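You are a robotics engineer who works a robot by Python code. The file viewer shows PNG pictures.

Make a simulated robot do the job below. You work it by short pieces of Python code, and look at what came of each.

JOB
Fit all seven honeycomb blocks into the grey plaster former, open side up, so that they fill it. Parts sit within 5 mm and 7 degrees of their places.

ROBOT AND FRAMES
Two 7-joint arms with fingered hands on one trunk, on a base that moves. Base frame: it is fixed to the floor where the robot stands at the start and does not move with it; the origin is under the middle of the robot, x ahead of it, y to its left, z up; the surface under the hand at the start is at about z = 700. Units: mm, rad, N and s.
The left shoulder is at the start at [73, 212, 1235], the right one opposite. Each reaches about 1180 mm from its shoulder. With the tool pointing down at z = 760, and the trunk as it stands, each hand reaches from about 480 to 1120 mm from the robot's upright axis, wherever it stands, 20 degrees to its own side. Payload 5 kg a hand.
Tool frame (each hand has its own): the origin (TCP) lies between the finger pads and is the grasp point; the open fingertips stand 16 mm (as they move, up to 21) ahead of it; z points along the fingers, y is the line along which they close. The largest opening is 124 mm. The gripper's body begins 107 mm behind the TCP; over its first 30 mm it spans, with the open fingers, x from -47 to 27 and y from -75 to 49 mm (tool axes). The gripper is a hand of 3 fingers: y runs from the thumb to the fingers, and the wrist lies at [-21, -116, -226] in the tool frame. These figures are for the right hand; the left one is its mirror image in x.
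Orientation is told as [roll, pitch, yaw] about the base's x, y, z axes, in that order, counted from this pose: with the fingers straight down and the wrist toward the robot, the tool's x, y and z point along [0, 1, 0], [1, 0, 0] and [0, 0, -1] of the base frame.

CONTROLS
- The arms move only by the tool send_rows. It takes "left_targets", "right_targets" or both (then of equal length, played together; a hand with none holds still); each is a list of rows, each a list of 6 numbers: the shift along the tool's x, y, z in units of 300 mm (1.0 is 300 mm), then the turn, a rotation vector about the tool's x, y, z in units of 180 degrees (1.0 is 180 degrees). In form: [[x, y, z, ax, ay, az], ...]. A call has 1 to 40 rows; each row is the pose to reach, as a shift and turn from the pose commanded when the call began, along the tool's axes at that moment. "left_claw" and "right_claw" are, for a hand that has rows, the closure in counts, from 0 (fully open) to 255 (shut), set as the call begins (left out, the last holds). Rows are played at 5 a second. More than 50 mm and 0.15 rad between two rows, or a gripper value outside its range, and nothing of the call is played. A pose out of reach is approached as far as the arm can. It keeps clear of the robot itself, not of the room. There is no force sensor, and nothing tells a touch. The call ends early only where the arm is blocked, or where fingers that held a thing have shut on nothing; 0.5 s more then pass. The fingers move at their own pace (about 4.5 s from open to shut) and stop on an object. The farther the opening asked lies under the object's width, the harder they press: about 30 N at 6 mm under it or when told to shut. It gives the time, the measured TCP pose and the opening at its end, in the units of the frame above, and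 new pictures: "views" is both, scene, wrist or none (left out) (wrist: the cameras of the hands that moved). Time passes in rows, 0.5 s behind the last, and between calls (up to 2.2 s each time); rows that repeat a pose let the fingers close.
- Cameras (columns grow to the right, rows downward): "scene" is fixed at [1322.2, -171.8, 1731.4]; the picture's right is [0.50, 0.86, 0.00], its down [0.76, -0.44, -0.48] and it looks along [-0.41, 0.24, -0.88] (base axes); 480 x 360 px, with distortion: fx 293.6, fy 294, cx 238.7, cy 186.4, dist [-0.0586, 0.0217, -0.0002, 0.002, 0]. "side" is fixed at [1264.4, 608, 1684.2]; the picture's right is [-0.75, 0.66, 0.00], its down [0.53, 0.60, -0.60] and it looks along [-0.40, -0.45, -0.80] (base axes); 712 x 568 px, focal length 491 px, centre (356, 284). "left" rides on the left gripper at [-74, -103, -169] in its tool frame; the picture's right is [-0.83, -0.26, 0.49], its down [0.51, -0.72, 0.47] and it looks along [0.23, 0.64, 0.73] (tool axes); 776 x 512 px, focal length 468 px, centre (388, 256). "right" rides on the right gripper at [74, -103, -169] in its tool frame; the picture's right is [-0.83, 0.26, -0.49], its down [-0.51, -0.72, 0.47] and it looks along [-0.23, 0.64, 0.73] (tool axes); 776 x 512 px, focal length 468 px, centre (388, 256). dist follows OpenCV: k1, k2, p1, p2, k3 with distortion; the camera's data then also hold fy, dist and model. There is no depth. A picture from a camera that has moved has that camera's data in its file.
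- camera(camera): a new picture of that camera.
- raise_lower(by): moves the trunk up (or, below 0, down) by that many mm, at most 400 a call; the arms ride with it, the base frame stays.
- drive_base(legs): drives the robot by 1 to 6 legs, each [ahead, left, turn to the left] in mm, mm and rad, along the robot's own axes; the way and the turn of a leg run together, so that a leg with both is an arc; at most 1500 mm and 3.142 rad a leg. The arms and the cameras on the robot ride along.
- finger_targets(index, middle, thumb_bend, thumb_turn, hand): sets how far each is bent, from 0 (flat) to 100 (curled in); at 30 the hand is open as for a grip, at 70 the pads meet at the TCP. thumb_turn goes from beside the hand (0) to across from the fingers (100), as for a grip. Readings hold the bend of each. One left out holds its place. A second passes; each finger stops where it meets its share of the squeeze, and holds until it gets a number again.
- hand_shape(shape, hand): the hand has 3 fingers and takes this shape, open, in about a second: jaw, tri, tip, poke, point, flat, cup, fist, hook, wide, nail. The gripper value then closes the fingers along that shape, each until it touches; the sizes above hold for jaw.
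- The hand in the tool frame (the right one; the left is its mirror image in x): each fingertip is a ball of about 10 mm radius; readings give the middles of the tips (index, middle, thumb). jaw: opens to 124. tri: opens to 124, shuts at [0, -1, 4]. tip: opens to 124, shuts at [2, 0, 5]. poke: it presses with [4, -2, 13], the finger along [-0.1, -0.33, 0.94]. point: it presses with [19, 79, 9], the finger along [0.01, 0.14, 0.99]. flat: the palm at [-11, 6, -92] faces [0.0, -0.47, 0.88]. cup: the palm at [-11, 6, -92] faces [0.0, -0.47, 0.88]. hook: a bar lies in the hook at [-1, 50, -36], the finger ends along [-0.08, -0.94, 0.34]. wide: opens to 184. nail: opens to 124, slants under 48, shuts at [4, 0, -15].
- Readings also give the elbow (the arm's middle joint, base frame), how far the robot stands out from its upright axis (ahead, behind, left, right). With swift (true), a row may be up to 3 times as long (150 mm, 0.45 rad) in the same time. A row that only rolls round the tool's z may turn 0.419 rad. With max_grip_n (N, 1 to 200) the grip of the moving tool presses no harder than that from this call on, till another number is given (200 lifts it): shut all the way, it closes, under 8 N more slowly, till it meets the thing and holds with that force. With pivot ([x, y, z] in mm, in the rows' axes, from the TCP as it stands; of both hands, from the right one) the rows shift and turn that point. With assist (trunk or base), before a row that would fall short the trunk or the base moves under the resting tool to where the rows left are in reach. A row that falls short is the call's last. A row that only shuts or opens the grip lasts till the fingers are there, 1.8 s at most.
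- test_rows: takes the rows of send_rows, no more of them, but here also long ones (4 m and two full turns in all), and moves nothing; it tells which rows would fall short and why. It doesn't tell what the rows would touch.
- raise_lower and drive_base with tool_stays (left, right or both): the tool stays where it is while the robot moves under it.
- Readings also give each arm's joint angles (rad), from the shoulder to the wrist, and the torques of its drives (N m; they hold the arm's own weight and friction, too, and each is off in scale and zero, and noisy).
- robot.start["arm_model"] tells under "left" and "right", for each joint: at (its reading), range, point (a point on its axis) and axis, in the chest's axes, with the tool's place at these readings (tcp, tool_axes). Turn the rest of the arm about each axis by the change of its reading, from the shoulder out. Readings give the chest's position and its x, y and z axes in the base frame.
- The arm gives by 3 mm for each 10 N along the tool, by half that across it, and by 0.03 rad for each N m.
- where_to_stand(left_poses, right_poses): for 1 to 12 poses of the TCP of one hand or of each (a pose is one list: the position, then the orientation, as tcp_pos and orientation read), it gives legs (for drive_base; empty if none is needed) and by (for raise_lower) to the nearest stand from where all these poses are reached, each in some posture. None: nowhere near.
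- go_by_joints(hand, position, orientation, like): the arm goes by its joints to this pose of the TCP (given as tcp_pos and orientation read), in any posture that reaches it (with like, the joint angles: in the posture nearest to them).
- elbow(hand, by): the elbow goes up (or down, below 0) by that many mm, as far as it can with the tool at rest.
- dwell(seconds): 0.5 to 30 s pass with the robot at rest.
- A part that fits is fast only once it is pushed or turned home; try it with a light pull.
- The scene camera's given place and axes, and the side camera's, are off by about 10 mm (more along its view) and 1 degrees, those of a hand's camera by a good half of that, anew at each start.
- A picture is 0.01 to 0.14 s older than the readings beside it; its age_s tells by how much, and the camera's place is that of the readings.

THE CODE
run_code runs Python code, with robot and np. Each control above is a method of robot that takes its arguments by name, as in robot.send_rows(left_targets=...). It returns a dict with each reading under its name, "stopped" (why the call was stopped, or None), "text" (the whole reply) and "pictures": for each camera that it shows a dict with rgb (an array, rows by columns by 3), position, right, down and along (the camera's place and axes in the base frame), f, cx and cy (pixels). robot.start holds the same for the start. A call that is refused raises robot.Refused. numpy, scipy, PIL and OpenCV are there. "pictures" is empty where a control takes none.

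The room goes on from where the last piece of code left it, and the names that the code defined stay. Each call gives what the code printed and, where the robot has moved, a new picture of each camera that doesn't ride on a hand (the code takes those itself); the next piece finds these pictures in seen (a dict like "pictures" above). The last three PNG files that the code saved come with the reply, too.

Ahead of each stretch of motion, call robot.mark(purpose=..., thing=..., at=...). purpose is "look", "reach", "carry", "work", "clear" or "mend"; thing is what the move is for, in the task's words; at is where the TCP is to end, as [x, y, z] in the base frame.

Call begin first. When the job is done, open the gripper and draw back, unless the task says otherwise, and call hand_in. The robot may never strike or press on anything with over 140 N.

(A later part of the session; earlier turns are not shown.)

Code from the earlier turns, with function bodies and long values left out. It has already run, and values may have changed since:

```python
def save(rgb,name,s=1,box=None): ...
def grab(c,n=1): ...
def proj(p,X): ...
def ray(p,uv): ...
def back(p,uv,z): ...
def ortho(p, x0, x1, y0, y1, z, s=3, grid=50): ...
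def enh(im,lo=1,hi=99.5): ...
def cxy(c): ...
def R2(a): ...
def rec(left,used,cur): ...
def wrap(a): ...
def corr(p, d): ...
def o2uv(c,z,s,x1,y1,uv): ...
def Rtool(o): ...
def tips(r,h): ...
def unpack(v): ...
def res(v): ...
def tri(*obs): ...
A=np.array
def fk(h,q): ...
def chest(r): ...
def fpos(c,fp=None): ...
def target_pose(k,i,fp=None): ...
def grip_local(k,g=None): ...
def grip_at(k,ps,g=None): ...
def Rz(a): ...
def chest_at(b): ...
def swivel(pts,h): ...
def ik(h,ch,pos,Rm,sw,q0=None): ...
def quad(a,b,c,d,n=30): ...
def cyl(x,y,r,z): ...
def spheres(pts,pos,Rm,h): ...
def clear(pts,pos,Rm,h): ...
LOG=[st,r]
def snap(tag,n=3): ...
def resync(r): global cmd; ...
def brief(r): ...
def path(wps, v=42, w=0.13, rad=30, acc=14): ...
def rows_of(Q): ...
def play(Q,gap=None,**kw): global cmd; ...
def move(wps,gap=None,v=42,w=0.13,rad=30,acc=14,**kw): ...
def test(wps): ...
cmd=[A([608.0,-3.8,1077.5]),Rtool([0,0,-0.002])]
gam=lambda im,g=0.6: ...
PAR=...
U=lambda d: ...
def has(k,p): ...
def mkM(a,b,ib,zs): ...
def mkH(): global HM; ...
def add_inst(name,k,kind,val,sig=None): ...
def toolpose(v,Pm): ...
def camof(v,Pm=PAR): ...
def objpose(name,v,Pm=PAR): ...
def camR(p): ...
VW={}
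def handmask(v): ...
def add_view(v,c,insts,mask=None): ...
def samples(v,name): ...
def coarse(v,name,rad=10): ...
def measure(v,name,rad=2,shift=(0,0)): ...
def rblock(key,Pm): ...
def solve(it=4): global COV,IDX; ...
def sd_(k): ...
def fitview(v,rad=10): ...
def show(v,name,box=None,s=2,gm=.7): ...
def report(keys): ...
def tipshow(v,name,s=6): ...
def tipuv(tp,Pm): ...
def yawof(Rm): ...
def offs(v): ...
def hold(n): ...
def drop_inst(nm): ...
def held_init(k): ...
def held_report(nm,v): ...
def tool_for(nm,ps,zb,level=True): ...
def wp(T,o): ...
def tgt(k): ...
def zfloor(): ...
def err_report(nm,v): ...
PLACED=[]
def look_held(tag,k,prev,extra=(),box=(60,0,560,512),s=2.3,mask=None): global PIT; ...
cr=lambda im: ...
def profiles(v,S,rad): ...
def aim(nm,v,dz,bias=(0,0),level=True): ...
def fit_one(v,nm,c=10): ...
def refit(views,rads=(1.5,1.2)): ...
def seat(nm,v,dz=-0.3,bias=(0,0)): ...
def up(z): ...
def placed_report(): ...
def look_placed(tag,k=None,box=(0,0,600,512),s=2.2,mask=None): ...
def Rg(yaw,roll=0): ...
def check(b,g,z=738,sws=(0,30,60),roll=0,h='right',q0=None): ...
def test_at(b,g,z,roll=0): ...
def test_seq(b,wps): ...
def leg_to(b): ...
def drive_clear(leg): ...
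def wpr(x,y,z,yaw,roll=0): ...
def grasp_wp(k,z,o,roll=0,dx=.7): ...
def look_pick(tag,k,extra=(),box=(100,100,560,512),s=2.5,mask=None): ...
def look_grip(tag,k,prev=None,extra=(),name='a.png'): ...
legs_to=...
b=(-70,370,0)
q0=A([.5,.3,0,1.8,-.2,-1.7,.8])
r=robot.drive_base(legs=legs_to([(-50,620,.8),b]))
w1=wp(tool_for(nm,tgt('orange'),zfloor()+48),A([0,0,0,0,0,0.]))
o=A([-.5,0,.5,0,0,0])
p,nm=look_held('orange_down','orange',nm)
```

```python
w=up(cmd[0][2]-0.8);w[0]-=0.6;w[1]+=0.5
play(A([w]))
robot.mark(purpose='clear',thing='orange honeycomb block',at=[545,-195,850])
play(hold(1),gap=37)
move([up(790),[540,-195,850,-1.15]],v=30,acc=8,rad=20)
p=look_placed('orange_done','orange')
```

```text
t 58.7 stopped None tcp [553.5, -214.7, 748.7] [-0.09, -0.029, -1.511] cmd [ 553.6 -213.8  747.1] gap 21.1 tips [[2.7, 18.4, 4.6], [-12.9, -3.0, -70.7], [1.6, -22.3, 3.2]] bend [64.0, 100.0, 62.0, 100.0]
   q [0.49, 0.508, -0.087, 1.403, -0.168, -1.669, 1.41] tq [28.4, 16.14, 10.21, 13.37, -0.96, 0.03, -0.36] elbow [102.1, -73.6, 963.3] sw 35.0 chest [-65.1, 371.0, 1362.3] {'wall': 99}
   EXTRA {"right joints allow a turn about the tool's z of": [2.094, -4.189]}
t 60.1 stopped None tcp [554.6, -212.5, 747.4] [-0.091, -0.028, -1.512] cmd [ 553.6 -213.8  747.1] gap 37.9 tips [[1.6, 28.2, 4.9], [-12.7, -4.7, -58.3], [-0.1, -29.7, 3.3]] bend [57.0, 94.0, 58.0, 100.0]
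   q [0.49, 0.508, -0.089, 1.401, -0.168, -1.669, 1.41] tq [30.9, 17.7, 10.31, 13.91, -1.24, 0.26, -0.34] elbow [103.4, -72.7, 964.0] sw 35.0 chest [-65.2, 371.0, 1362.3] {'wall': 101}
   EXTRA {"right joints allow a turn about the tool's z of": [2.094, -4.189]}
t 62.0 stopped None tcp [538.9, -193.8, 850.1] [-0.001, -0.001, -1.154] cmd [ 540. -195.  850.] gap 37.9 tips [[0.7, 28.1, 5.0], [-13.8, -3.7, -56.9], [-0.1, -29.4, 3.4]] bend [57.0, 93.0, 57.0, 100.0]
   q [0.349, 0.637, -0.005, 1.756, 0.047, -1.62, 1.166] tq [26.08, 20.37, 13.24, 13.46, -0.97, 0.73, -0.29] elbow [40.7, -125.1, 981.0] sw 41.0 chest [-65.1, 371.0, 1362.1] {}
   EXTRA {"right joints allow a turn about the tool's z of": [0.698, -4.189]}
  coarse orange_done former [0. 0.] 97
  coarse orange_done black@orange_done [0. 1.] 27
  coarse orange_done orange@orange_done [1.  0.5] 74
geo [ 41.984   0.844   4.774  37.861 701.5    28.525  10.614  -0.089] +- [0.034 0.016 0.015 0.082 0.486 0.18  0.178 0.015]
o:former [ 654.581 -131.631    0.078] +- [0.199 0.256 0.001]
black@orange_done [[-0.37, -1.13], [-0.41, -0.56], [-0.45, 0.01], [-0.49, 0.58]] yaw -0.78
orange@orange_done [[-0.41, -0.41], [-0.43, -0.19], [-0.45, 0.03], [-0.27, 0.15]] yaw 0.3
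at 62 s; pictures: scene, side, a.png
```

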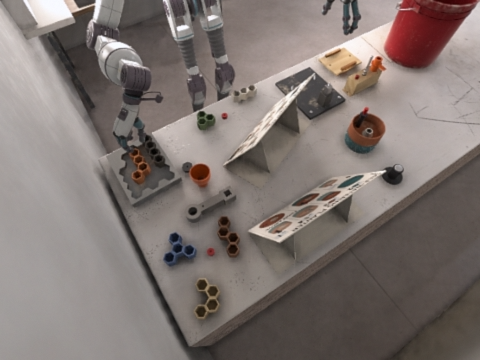

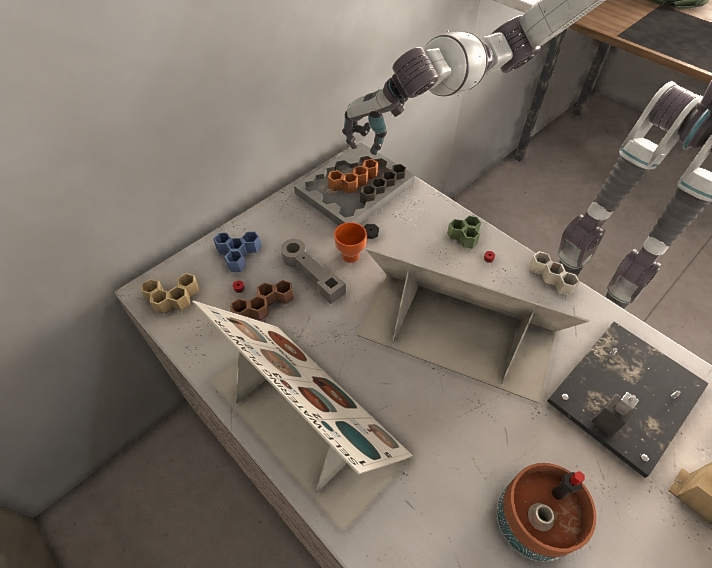

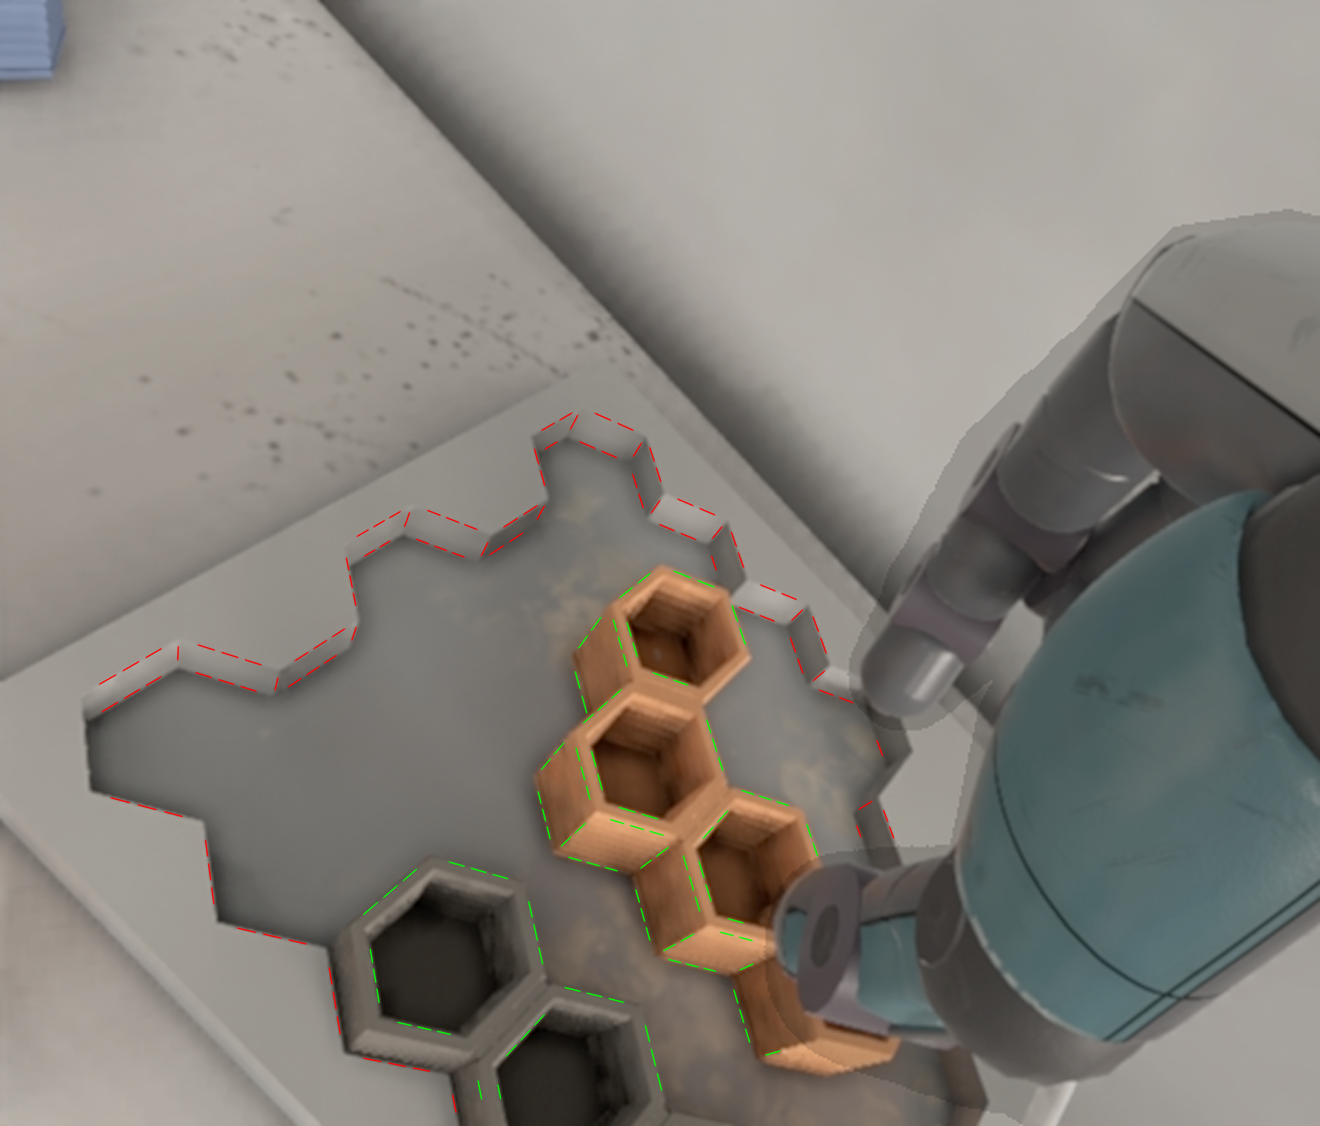

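```python
def grasp_wp(k,z,o,roll=0,dx=.4,du=0.7):
    g=grip_at(k,PAR['o:'+k]);Rm=Rg(g[2],roll);return wp((A([g[0],g[1],z])+Rm@A([-dx,du,0]),Rm),o)
g=grip_at('green',PAR['o:green']);print(g)
robot.mark(purpose='reach',thing='green honeycomb block',at=[float(g[0]),float(g[1]),738])
o=A([-.5,.5,.5,0,0,0])
W=[grasp_wp('green',815,o,du=-3),grasp_wp('green',768,o,du=-3)]
if test(W):
    move(W,gap=42,rad=40,acc=10)
    p=look_pick('green768','green')
    save(tipshow(p,''),'b.png')
```

```text
[471.741 126.547   0.097]
every row is in reach
t 65.4 stopped None tcp [468.2, 127.1, 767.2] [0.001, 0.001, 0.1] cmd [469.3 125.4 767.5] gap 41.3 tips [[0.9, 29.9, 4.8], [-13.8, -3.7, -56.9], [-0.1, -30.7, 3.6]] bend [56.0, 93.0, 56.0, 100.0]
   q [0.192, 0.702, -0.415, 2.033, 0.293, -1.1, 0.567] tq [19.09, 13.65, 12.86, 13.9, -0.48, 1.33, -0.29] elbow [-21.9, -138.3, 982.1] sw 51.0 chest [-65.2, 371.0, 1362.3] {}
   EXTRA {"right joints allow a turn about the tool's z of": [2.443, -4.014]}
  coarse green768 green [-2.5  2. ] 51
o:green [469.122 147.451  -1.47 ] +- [0.326 0.268 0.002]
offs [-0.717  1.289 -0.395  0.002  0.001  0.003]
at 65 s; pictures: scene, side, a.png, b.png
```

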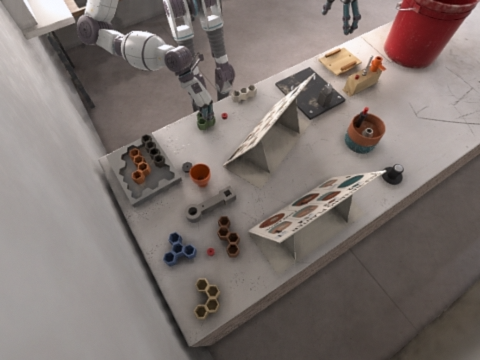

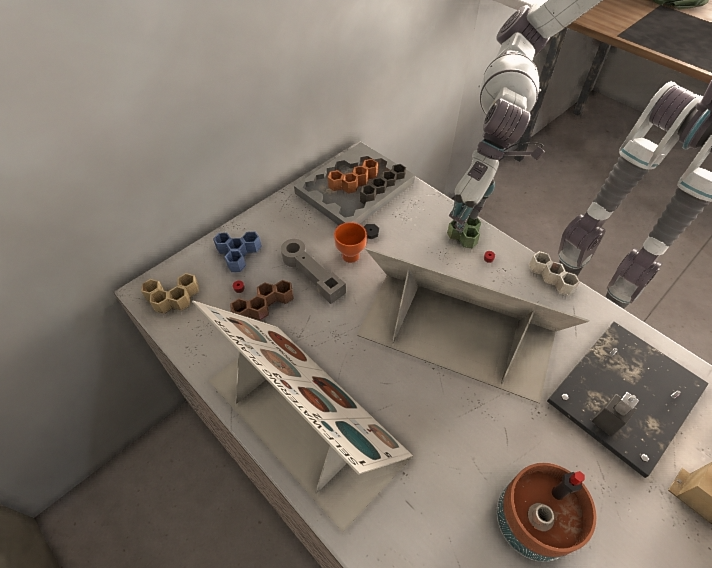

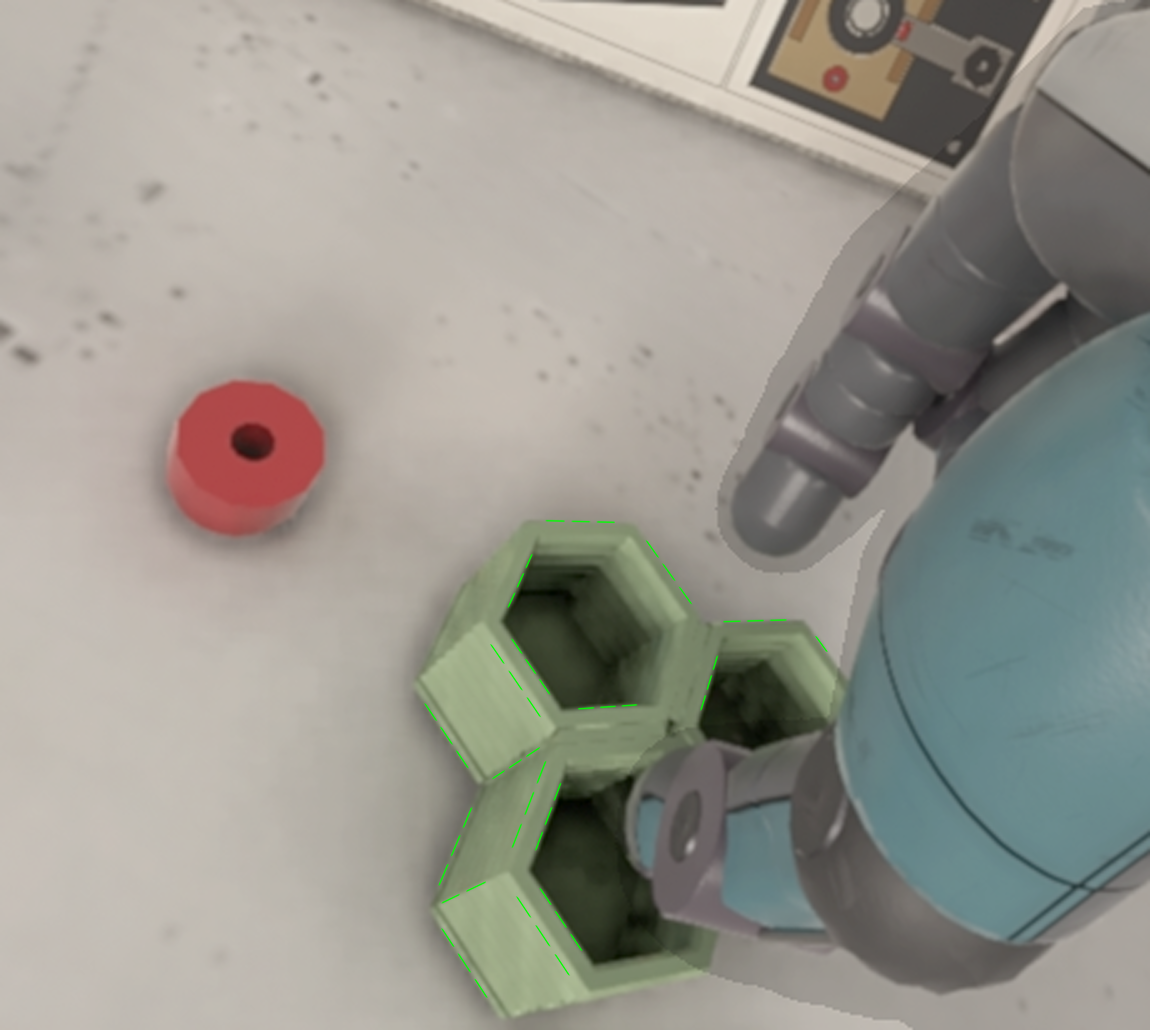

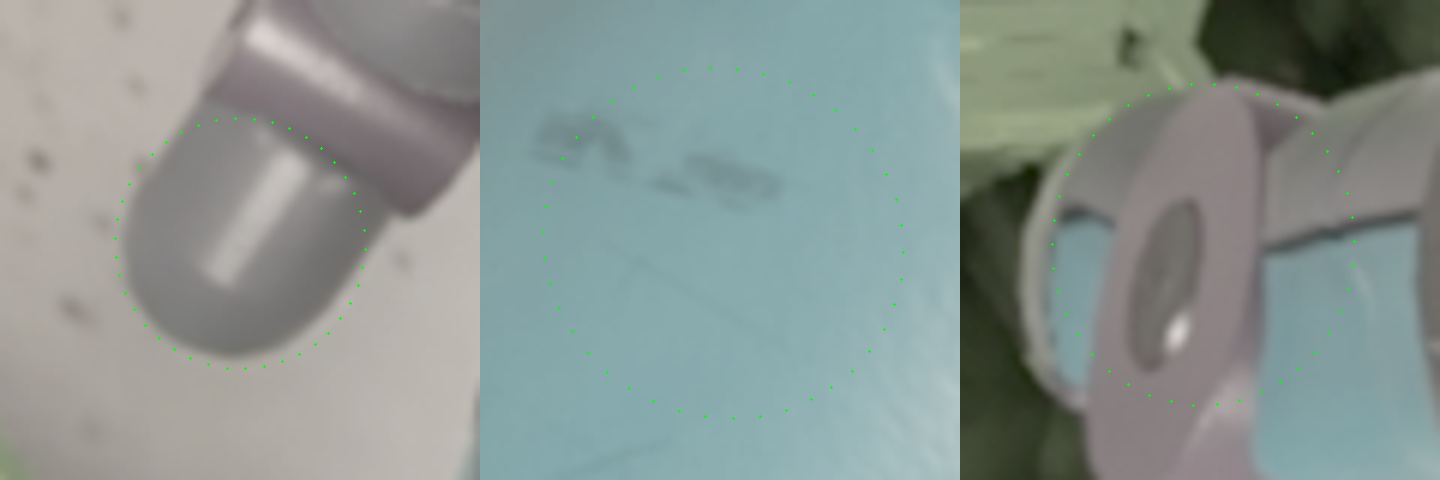

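```python
o=offs(p)
move([grasp_wp('green',750,o,du=-4.8),grasp_wp('green',743,o,du=-4.5),grasp_wp('green',737,o,du=-3.1)],v=10,acc=4,rad=3)
def moved(tag,k,name='a.png'):
    p=snap(tag,4);n2=k+'#';add_inst(n2,k,'table',PAR['o:'+k]);add_view(p,'right',[n2]);fit_one(p,n2,8);d=PAR['o:'+n2]-PAR['o:'+k];print('moved',d);show(p,name,(100,100,560,512),2.5);drop_inst(n2);return d
d=moved('green737','green')
if np.abs(d[:2]).max()<2 and abs(LOG[-1]['right_joint torques'][3]-LOG[-2]['right_joint torques'][3])<1.2:
    play(hold(2),gap=0,max_grip_n=20)
    p,nm=look_grip('green_grip','green',name='b.png')
```

```text
t 66.7 stopped None tcp [469.1, 126.8, 736.5] [0.001, 0.002, 0.1] cmd [468.9 124.6 737.4] gap 41.3 tips [[0.9, 29.9, 4.8], [-13.8, -3.7, -56.9], [-0.1, -30.7, 3.6]] bend [56.0, 93.0, 56.0, 100.0]
   q [0.18, 0.681, -0.428, 1.976, 0.269, -1.042, 0.559] tq [19.07, 13.2, 12.5, 14.56, -0.46, 1.33, -0.32] elbow [-23.6, -132.3, 977.2] sw 51.0 chest [-65.1, 371.0, 1362.3] {}
   EXTRA {"right joints allow a turn about the tool's z of": [2.443, -4.014]}
   try 0.58 [-0.126  0.206 -0.004]
   try 0.58 [-0.128  0.205 -0.004]
   try 0.58 [-0.126  0.206 -0.004]
moved [-0.126  0.206 -0.004]
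t 68.4 stopped None tcp [468.9, 127.2, 737.7] [0.001, -0.001, 0.1] cmd [468.9 124.6 737.4] gap 25.4 tips [[2.6, 22.1, 4.9], [-12.6, -4.1, -68.5], [0.4, -26.0, 3.1]] bend [61.0, 99.0, 61.0, 100.0]
   q [0.18, 0.681, -0.428, 1.976, 0.267, -1.04, 0.56] tq [17.09, 13.7, 12.45, 13.81, -0.39, 1.19, -0.33] elbow [-24.5, -131.0, 973.9] sw 51.0 chest [-65.2, 371.1, 1362.4] {}
   EXTRA {"right joints allow a turn about the tool's z of": [2.443, -4.014]}
   try 0.35 [-0.509  1.165 -0.003  1.529  0.003  0.001]
   try 0.65 [ 1.45   0.843  0.029  0.748 -0.006  0.003]
   try 0.65 [ 1.45   0.843  0.029  0.748 -0.006  0.003]
green_grip_h delta [ 1.45   0.843  0.029  0.748 -0.006  0.003] tilt deg [0.14 0.3 ]
  bottoms [[467.7, 148.8, 701.8], [473.1, 107.1, 702.0], [434.3, 123.3, 702.0]]
at 68 s; pictures: scene, side, a.png, b.png
```

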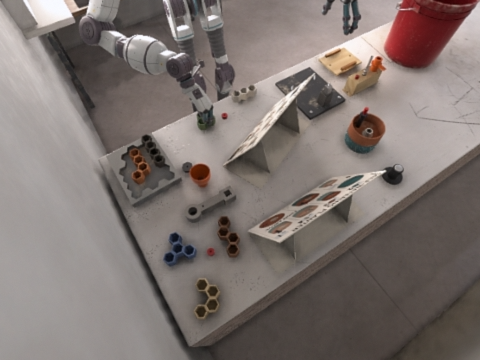

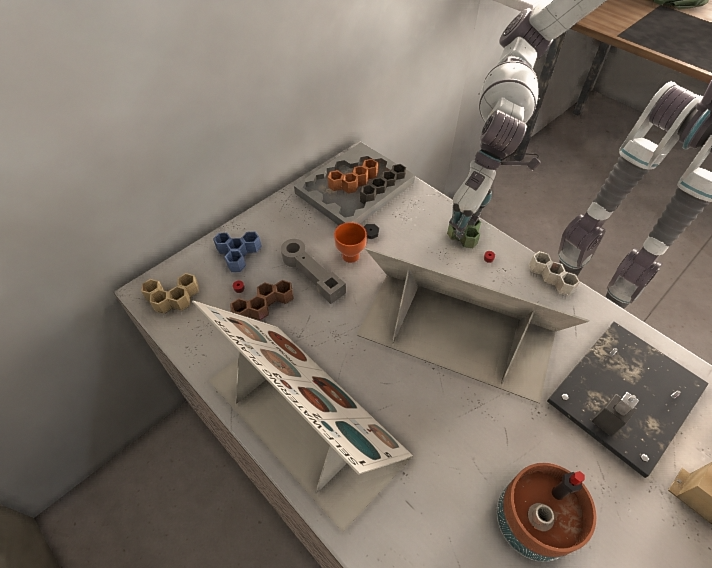

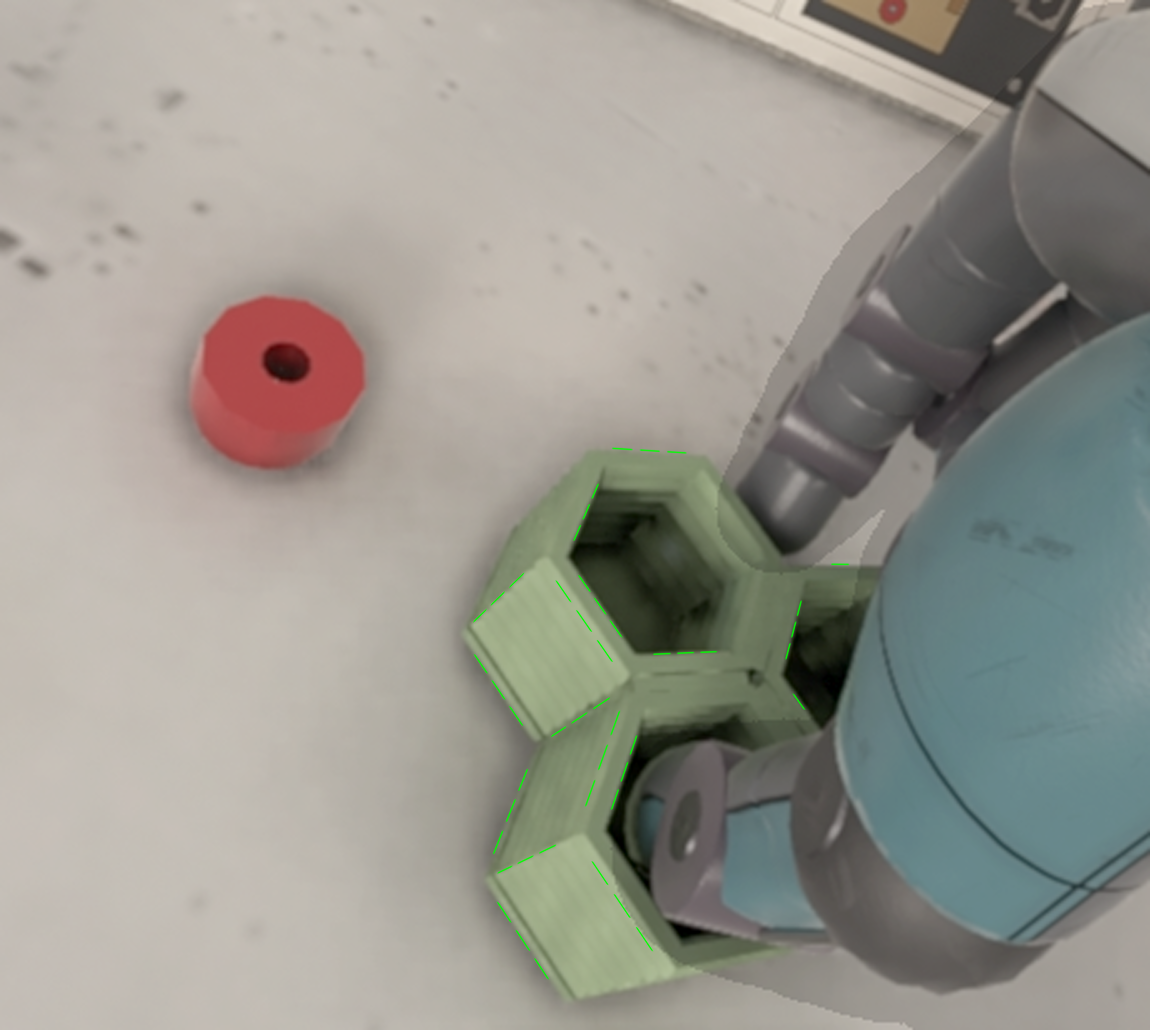

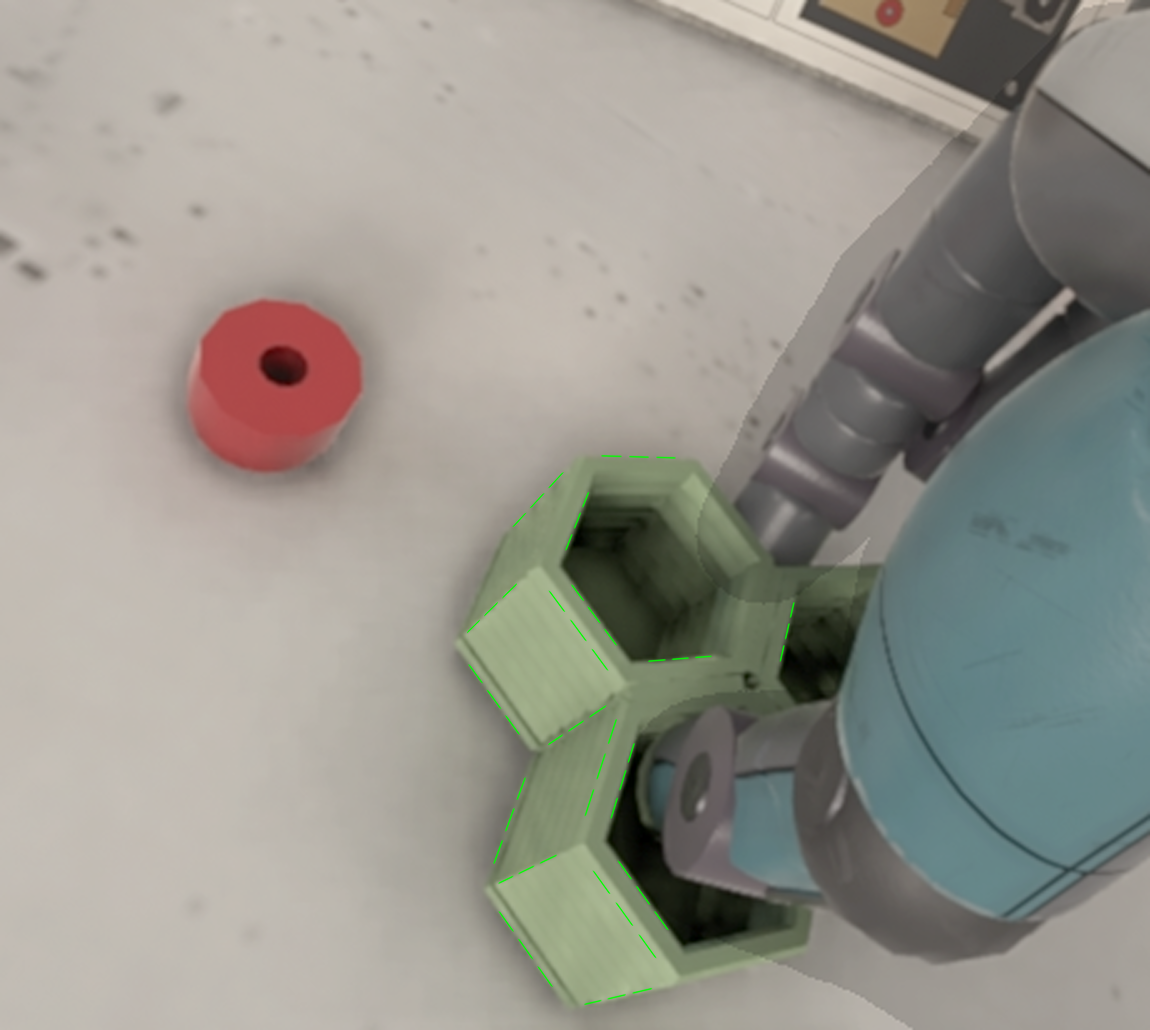

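```python
o=A([-.4,1,0,0,0,.001])
w1=wp(tool_for(nm,tgt('green'),zfloor()+43,False),o);w0=list(w1);w0[2]=812
robot.mark(purpose='carry',thing='green honeycomb block',at=[float(w1[0]),float(w1[1]),747])
W=[up(812),w0,w1]
if test(W):
    move(W,v=38,acc=7,rad=30,w=.11)
    p,nm=look_held('green_hover','green',nm,box=(0,0,560,512))
```

```text
every row is in reach
t 72.4 stopped None tcp [546.7, -267.6, 791.6] [-0.004, 0.001, -0.475] cmd [ 547.7 -268.3  790.6] gap 26.2 tips [[2.7, 22.3, 5.2], [-12.9, -2.1, -70.9], [1.4, -25.5, 3.6]] bend [62.0, 100.0, 61.0, 100.0]
   q [0.23, 0.901, -0.061, 1.552, 0.543, -0.972, 0.614] tq [23.06, 29.54, 17.82, 11.33, -0.46, 1.4, -0.27] elbow [-7.8, -212.2, 1056.4] sw 63.0 chest [-65.5, 371.1, 1360.7] {'wall': 63}
   EXTRA {"right joints allow a turn about the tool's z of": [3.316, -3.142]}
   try 0.64 [-0.269  1.001  0.009  0.09   0.021  0.002]
   try 0.64 [-0.269  1.001  0.008  0.091  0.021  0.002]
   try 0.64 [-0.269  1.001  0.008  0.091  0.021  0.002]
   former [ 0.5 -1. ] 74   black@orange_done [ 0. -2.] 24   orange@orange_done [ 0.5 -1.5] 61
geo [ 42.007   0.849   4.749  38.021 701.126  28.833  10.958  -0.107] +- [0.031 0.014 0.013 0.073 0.441 0.17  0.169 0.015]
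mount [-1.917  1.089  4.382  0.002  0.002 -0.001] +- [0.212 0.21  0.331 0.001 0.001 0.001]
o:former [ 654.5   -131.687    0.078] +- [0.188 0.227 0.001]
change in hand [-0.259  1.003  0.008  0.094  0.021  0.002] offs [-0.008  0.916 -0.617 -0.001  0.     0.002]
green_hover_h cell errors [[0.98, 1.57, 42.42], [1.35, 1.4, 41.82], [1.02, 1.17, 42.23]] yaw deg 0.55 tilt [-0.19 -0.82]
at 72 s; pictures: scene, side, a.png
```

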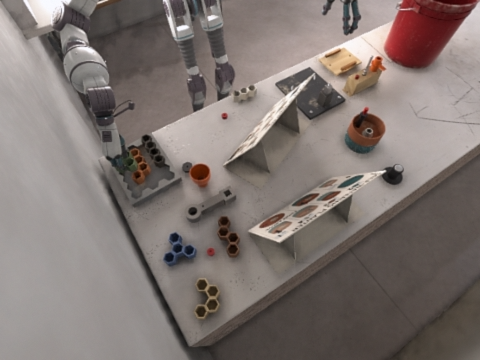

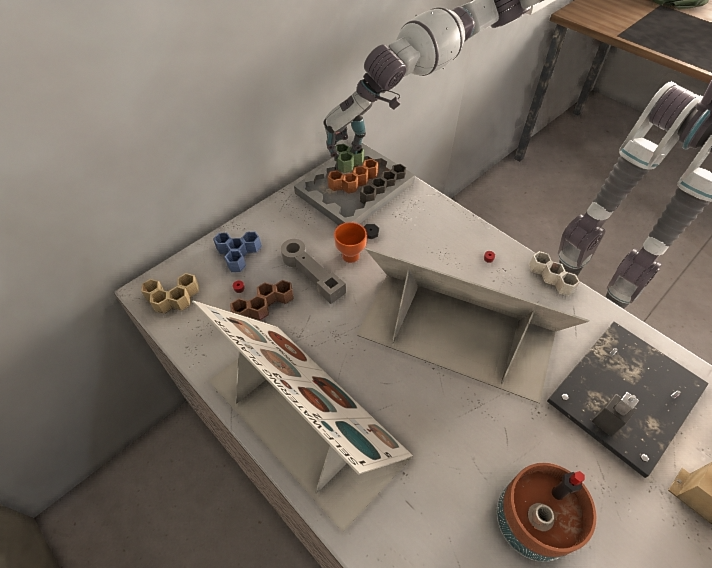

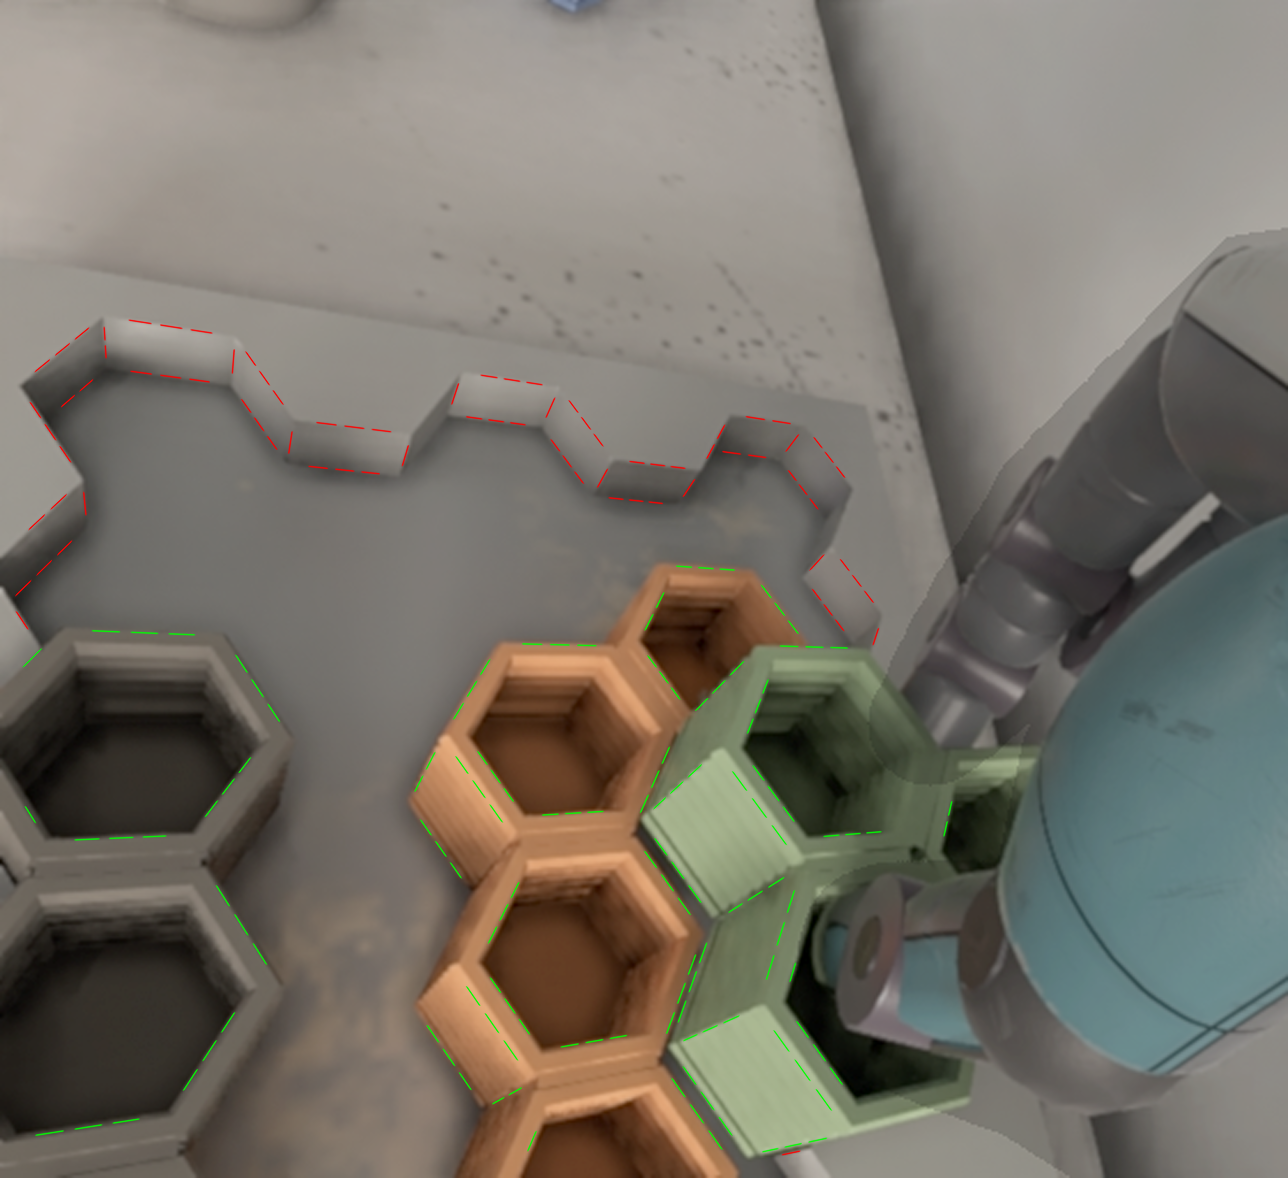

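```python
bs=(0.0,0.2)
Q=np.vstack([path([aim(nm,p,41,bs)],v=2.5,w=.015,acc=2)]);c0=cmd
move([aim(nm,p,41.5,bs),aim(nm,p,21,bs)],v=5,acc=1.6,rad=1,w=0.03)
p,nm=look_held('green_rim','green',nm,box=(0,0,560,512));placed_report()
```

```text
t 74.1 stopped None tcp [548.0, -269.2, 769.7] [-0.013, 0.0, -0.483] cmd [ 546.6 -269.   769.5] gap 26.3 tips [[2.7, 22.3, 5.2], [-12.9, -2.1, -70.9], [2.3, -25.0, 4.1]] bend [62.0, 100.0, 61.0, 100.0]
   q [0.236, 0.876, -0.075, 1.52, 0.51, -0.951, 0.618] tq [23.12, 28.48, 17.24, 11.47, -0.37, 1.45, -0.25] elbow [-4.5, -206.2, 1050.2] sw 63.0 chest [-65.4, 371.2, 1360.8] {'wall': 62}
   EXTRA {"right joints allow a turn about the tool's z of": [3.142, -3.142]}
   try 0.68 [ 0.514  0.404 -0.004 -0.328  0.002  0.013]
   try 0.64 [ 0.522  0.393 -0.027 -0.212 -0.002  0.005]
   try 0.64 [ 0.523  0.392 -0.027 -0.215 -0.002  0.005]
   former [ 1. -1.] 76   black@orange_done [ 1.  -3.5] 19   orange@orange_done [ 1.  -2.5] 63
geo [ 42.004   0.871   4.729  38.207 701.078  28.989  11.132  -0.114] +- [0.03  0.013 0.013 0.069 0.431 0.168 0.166 0.014]
mount [-1.895  1.11   4.27   0.002  0.002 -0.001] +- [0.209 0.207 0.325 0.001 0.001 0.001]
o:former [ 654.562 -131.609    0.078] +- [0.183 0.217 0.001]
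change in hand [ 0.431  0.435 -0.005 -0.246  0.003  0.015] offs [ 0.098  0.196 -0.248  0.004  0.001  0.002]
green_rim_h cell errors [[0.16, 0.17, 21.04], [0.01, 0.24, 20.73], [0.15, 0.33, 21.48]] yaw deg -0.22 tilt [ 0.66 -0.8 ]
black@orange_done [[-0.2, -1.03], [-0.25, -0.44], [-0.29, 0.15], [-0.33, 0.74]] yaw -0.81
orange@orange_done [[-0.2, -0.19], [-0.23, 0.07], [-0.25, 0.33], [-0.03, 0.48]] yaw 0.36
at 74 s; pictures: scene, side, a.png
```

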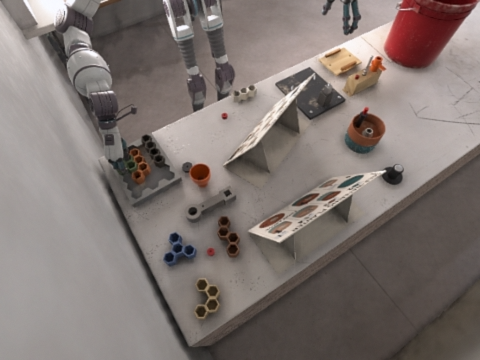

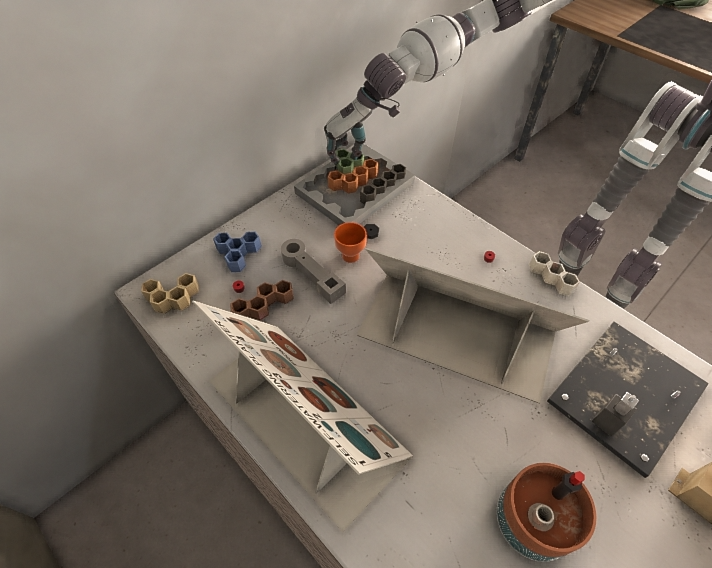

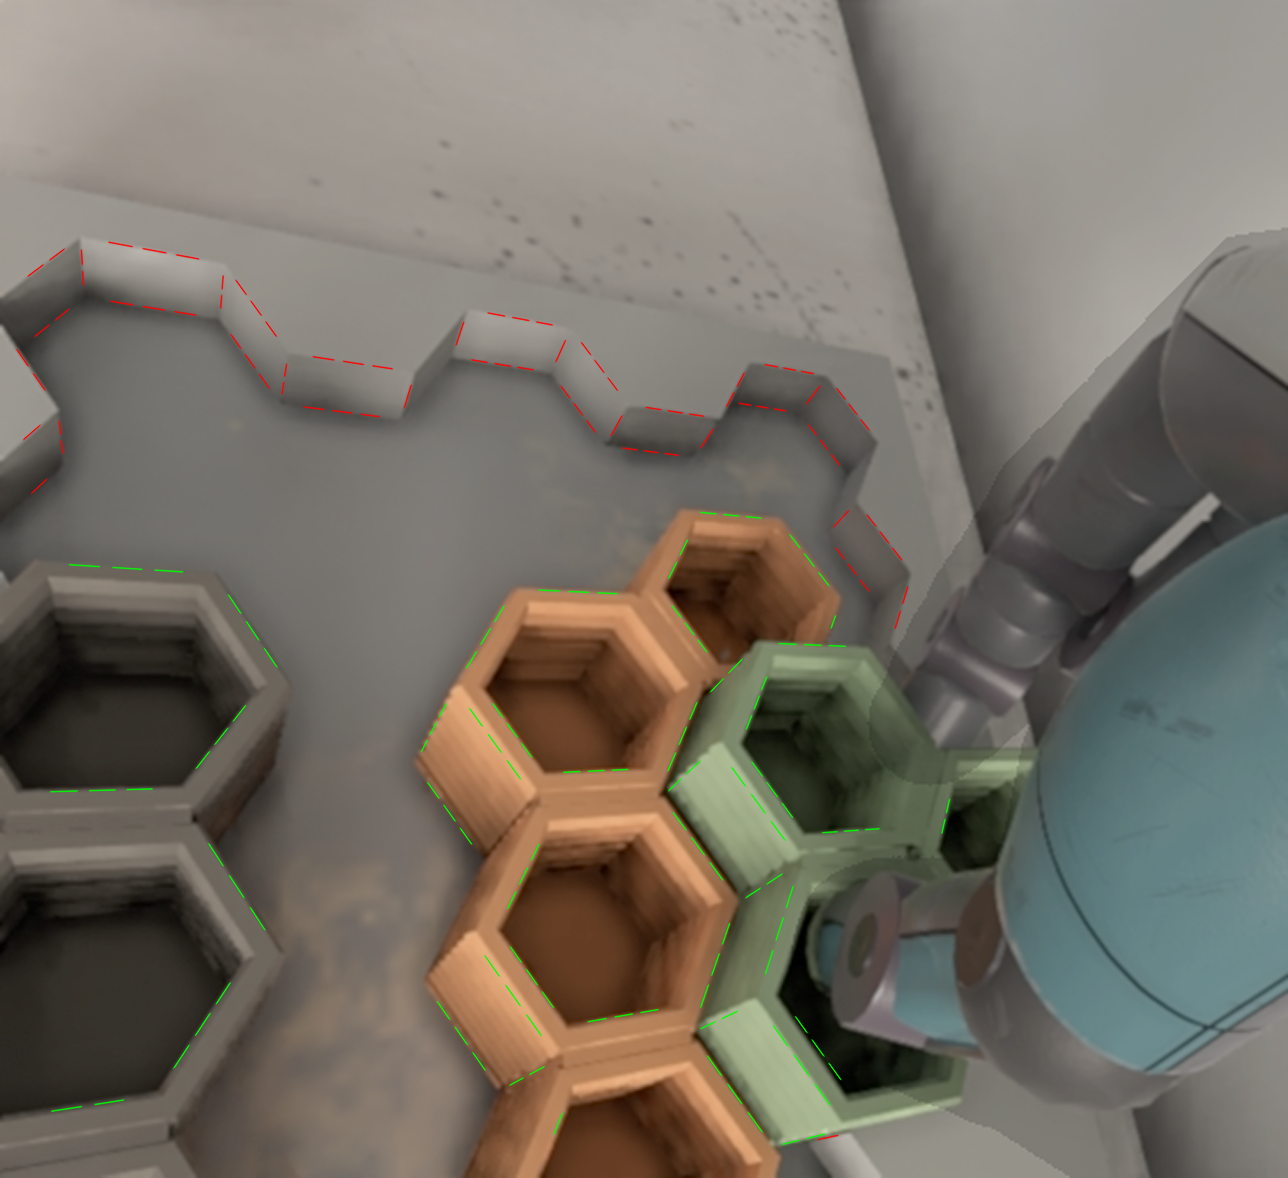

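```python
xa=PAR['o:'+nm].copy();show(p,'a.png',(270,260,470,512),4.5)
PAR['o:'+nm]=PAR['o:green_hover_h']+[0.522,0.393,-0.027,-0.212,-0.002,0.005];refit([p]);err_report(nm,p);show(p,'b.png',(270,260,470,512),4.5)
```

```text
green_rim_h cell errors [[0.38, -0.16, 21.02], [-0.62, 0.33, 20.91], [0.31, 0.95, 21.27]] yaw deg -1.53 tilt [ 0.35 -0.35]
at 74 s; pictures: a.png, b.png
```

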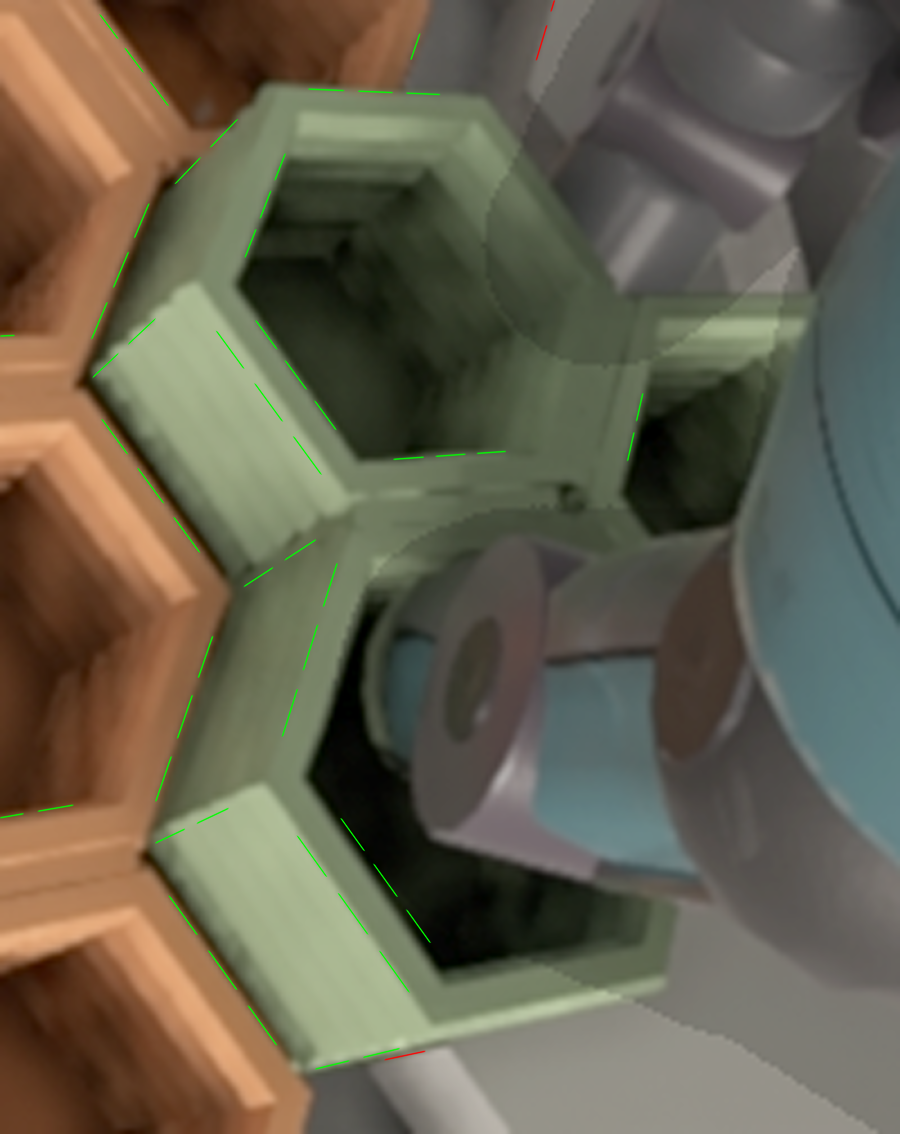

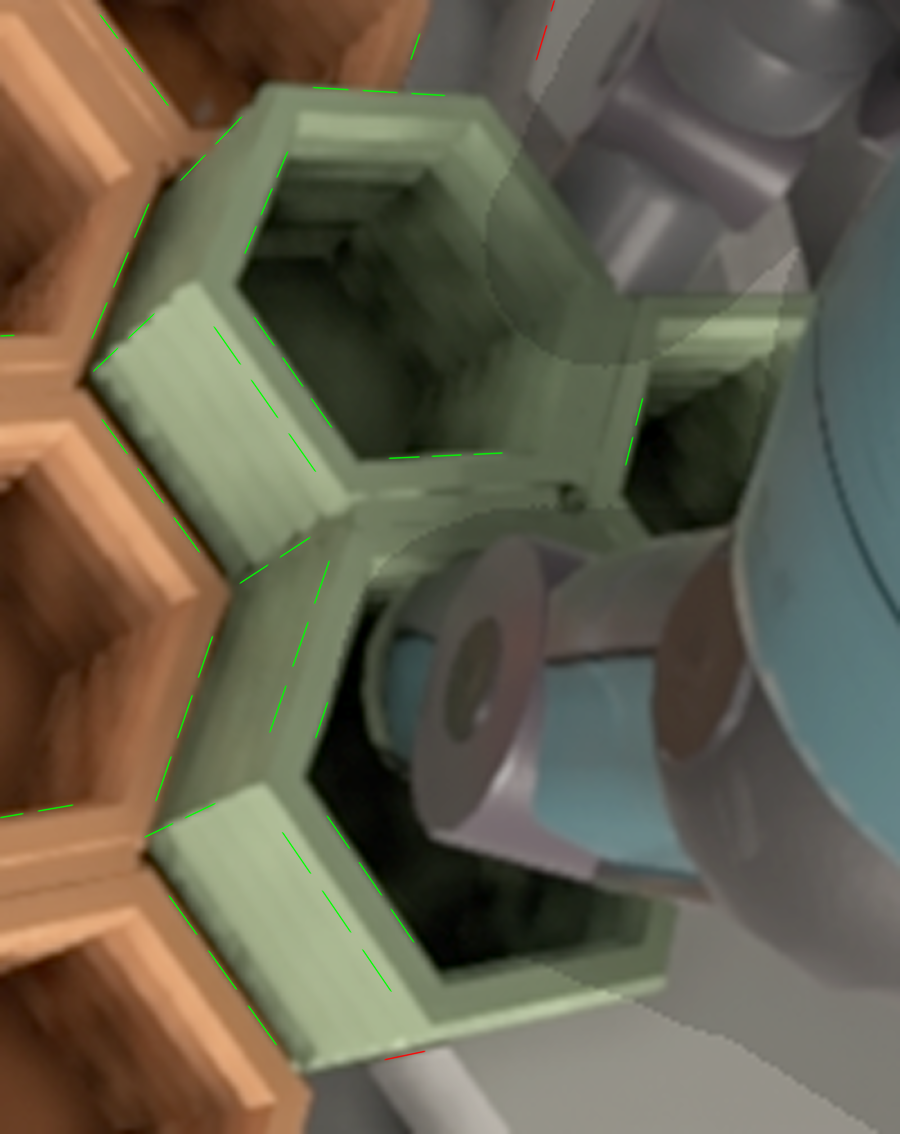

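```python
_samples=samples
def samples(v,name): return [s for s in _samples(v,name) if not (s[3]=='top' and s[2]>2)]
refit(VW.values(),(1.2,));report(['geo','mount']);mkH();err_report(nm,p);placed_report()
move([aim(nm,p,20.3,(0.25,0.3)),aim(nm,p,12,(0.25,0.3))],v=3,acc=1.6,rad=0.5,w=0.02)
p,nm=look_held('green_in','green',nm,box=(100,150,500,512),s=3)
```

```text
geo [ 42.018   0.887   4.704  38.291 701.055  28.975  11.11   -0.11 ] +- [0.03  0.013 0.013 0.069 0.431 0.168 0.166 0.014]
mount [-1.944  1.081  4.198  0.002  0.002 -0.001] +- [0.208 0.207 0.325 0.001 0.001 0.001]
green_rim_h cell errors [[0.37, -0.18, 20.98], [-0.63, 0.31, 20.85], [0.3, 0.93, 21.21]] yaw deg -1.52 tilt [ 0.33 -0.37]
black@orange_done [[-0.21, -1.01], [-0.26, -0.41], [-0.3, 0.19], [-0.34, 0.78]] yaw -0.82
orange@orange_done [[-0.25, -0.18], [-0.27, 0.07], [-0.29, 0.32], [-0.09, 0.46]] yaw 0.34
t 75.6 stopped None tcp [546.2, -268.5, 760.7] [-0.024, -0.013, -0.461] cmd [ 546.8 -268.6  760.6] gap 26.3 tips [[2.7, 22.3, 5.2], [-12.9, -2.1, -70.9], [2.3, -25.0, 4.1]] bend [62.0, 100.0, 61.0, 100.0]
   q [0.232, 0.871, -0.084, 1.51, 0.497, -0.92, 0.602] tq [22.3, 28.45, 16.98, 10.87, -0.51, 1.49, -0.29] elbow [-4.1, -206.1, 1046.8] sw 63.0 chest [-65.4, 371.2, 1360.8] {'wall': 65}
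   EXTRA {"right joints allow a turn about the tool's z of": [3.142, -2.967]}
   try 0.63 [-0.134  0.241 -0.014  0.319  0.009  0.007]
   try 0.63 [-0.135  0.242 -0.014  0.321  0.009  0.007]
   try 0.63 [-0.133  0.241 -0.014  0.318  0.009  0.007]
   former [0.5 2. ] 84   black@orange_done [0.  1.5] 20   orange@orange_done [-1.   0.5] 66
geo [ 42.023   0.913   4.675  38.457 700.881  29.098  11.231  -0.108] +- [0.03  0.012 0.012 0.066 0.424 0.166 0.164 0.013]
mount [-1.901  1.099  4.21   0.002  0.002 -0.001] +- [0.207 0.205 0.321 0.001 0.001 0.001]
o:former [ 654.572 -131.652    0.078] +- [0.18  0.209 0.001]
change in hand [-0.145  0.245 -0.014  0.347  0.009  0.007] offs [-0.046  0.369  0.307 -0.003  0.    -0.   ]
green_in_h cell errors [[0.22, 0.97, 12.9], [-0.41, 1.28, 12.74], [0.17, 1.67, 12.93]] yaw deg -0.95 tilt [ 0.05 -0.28]
at 76 s; pictures: scene, side, a.png
```

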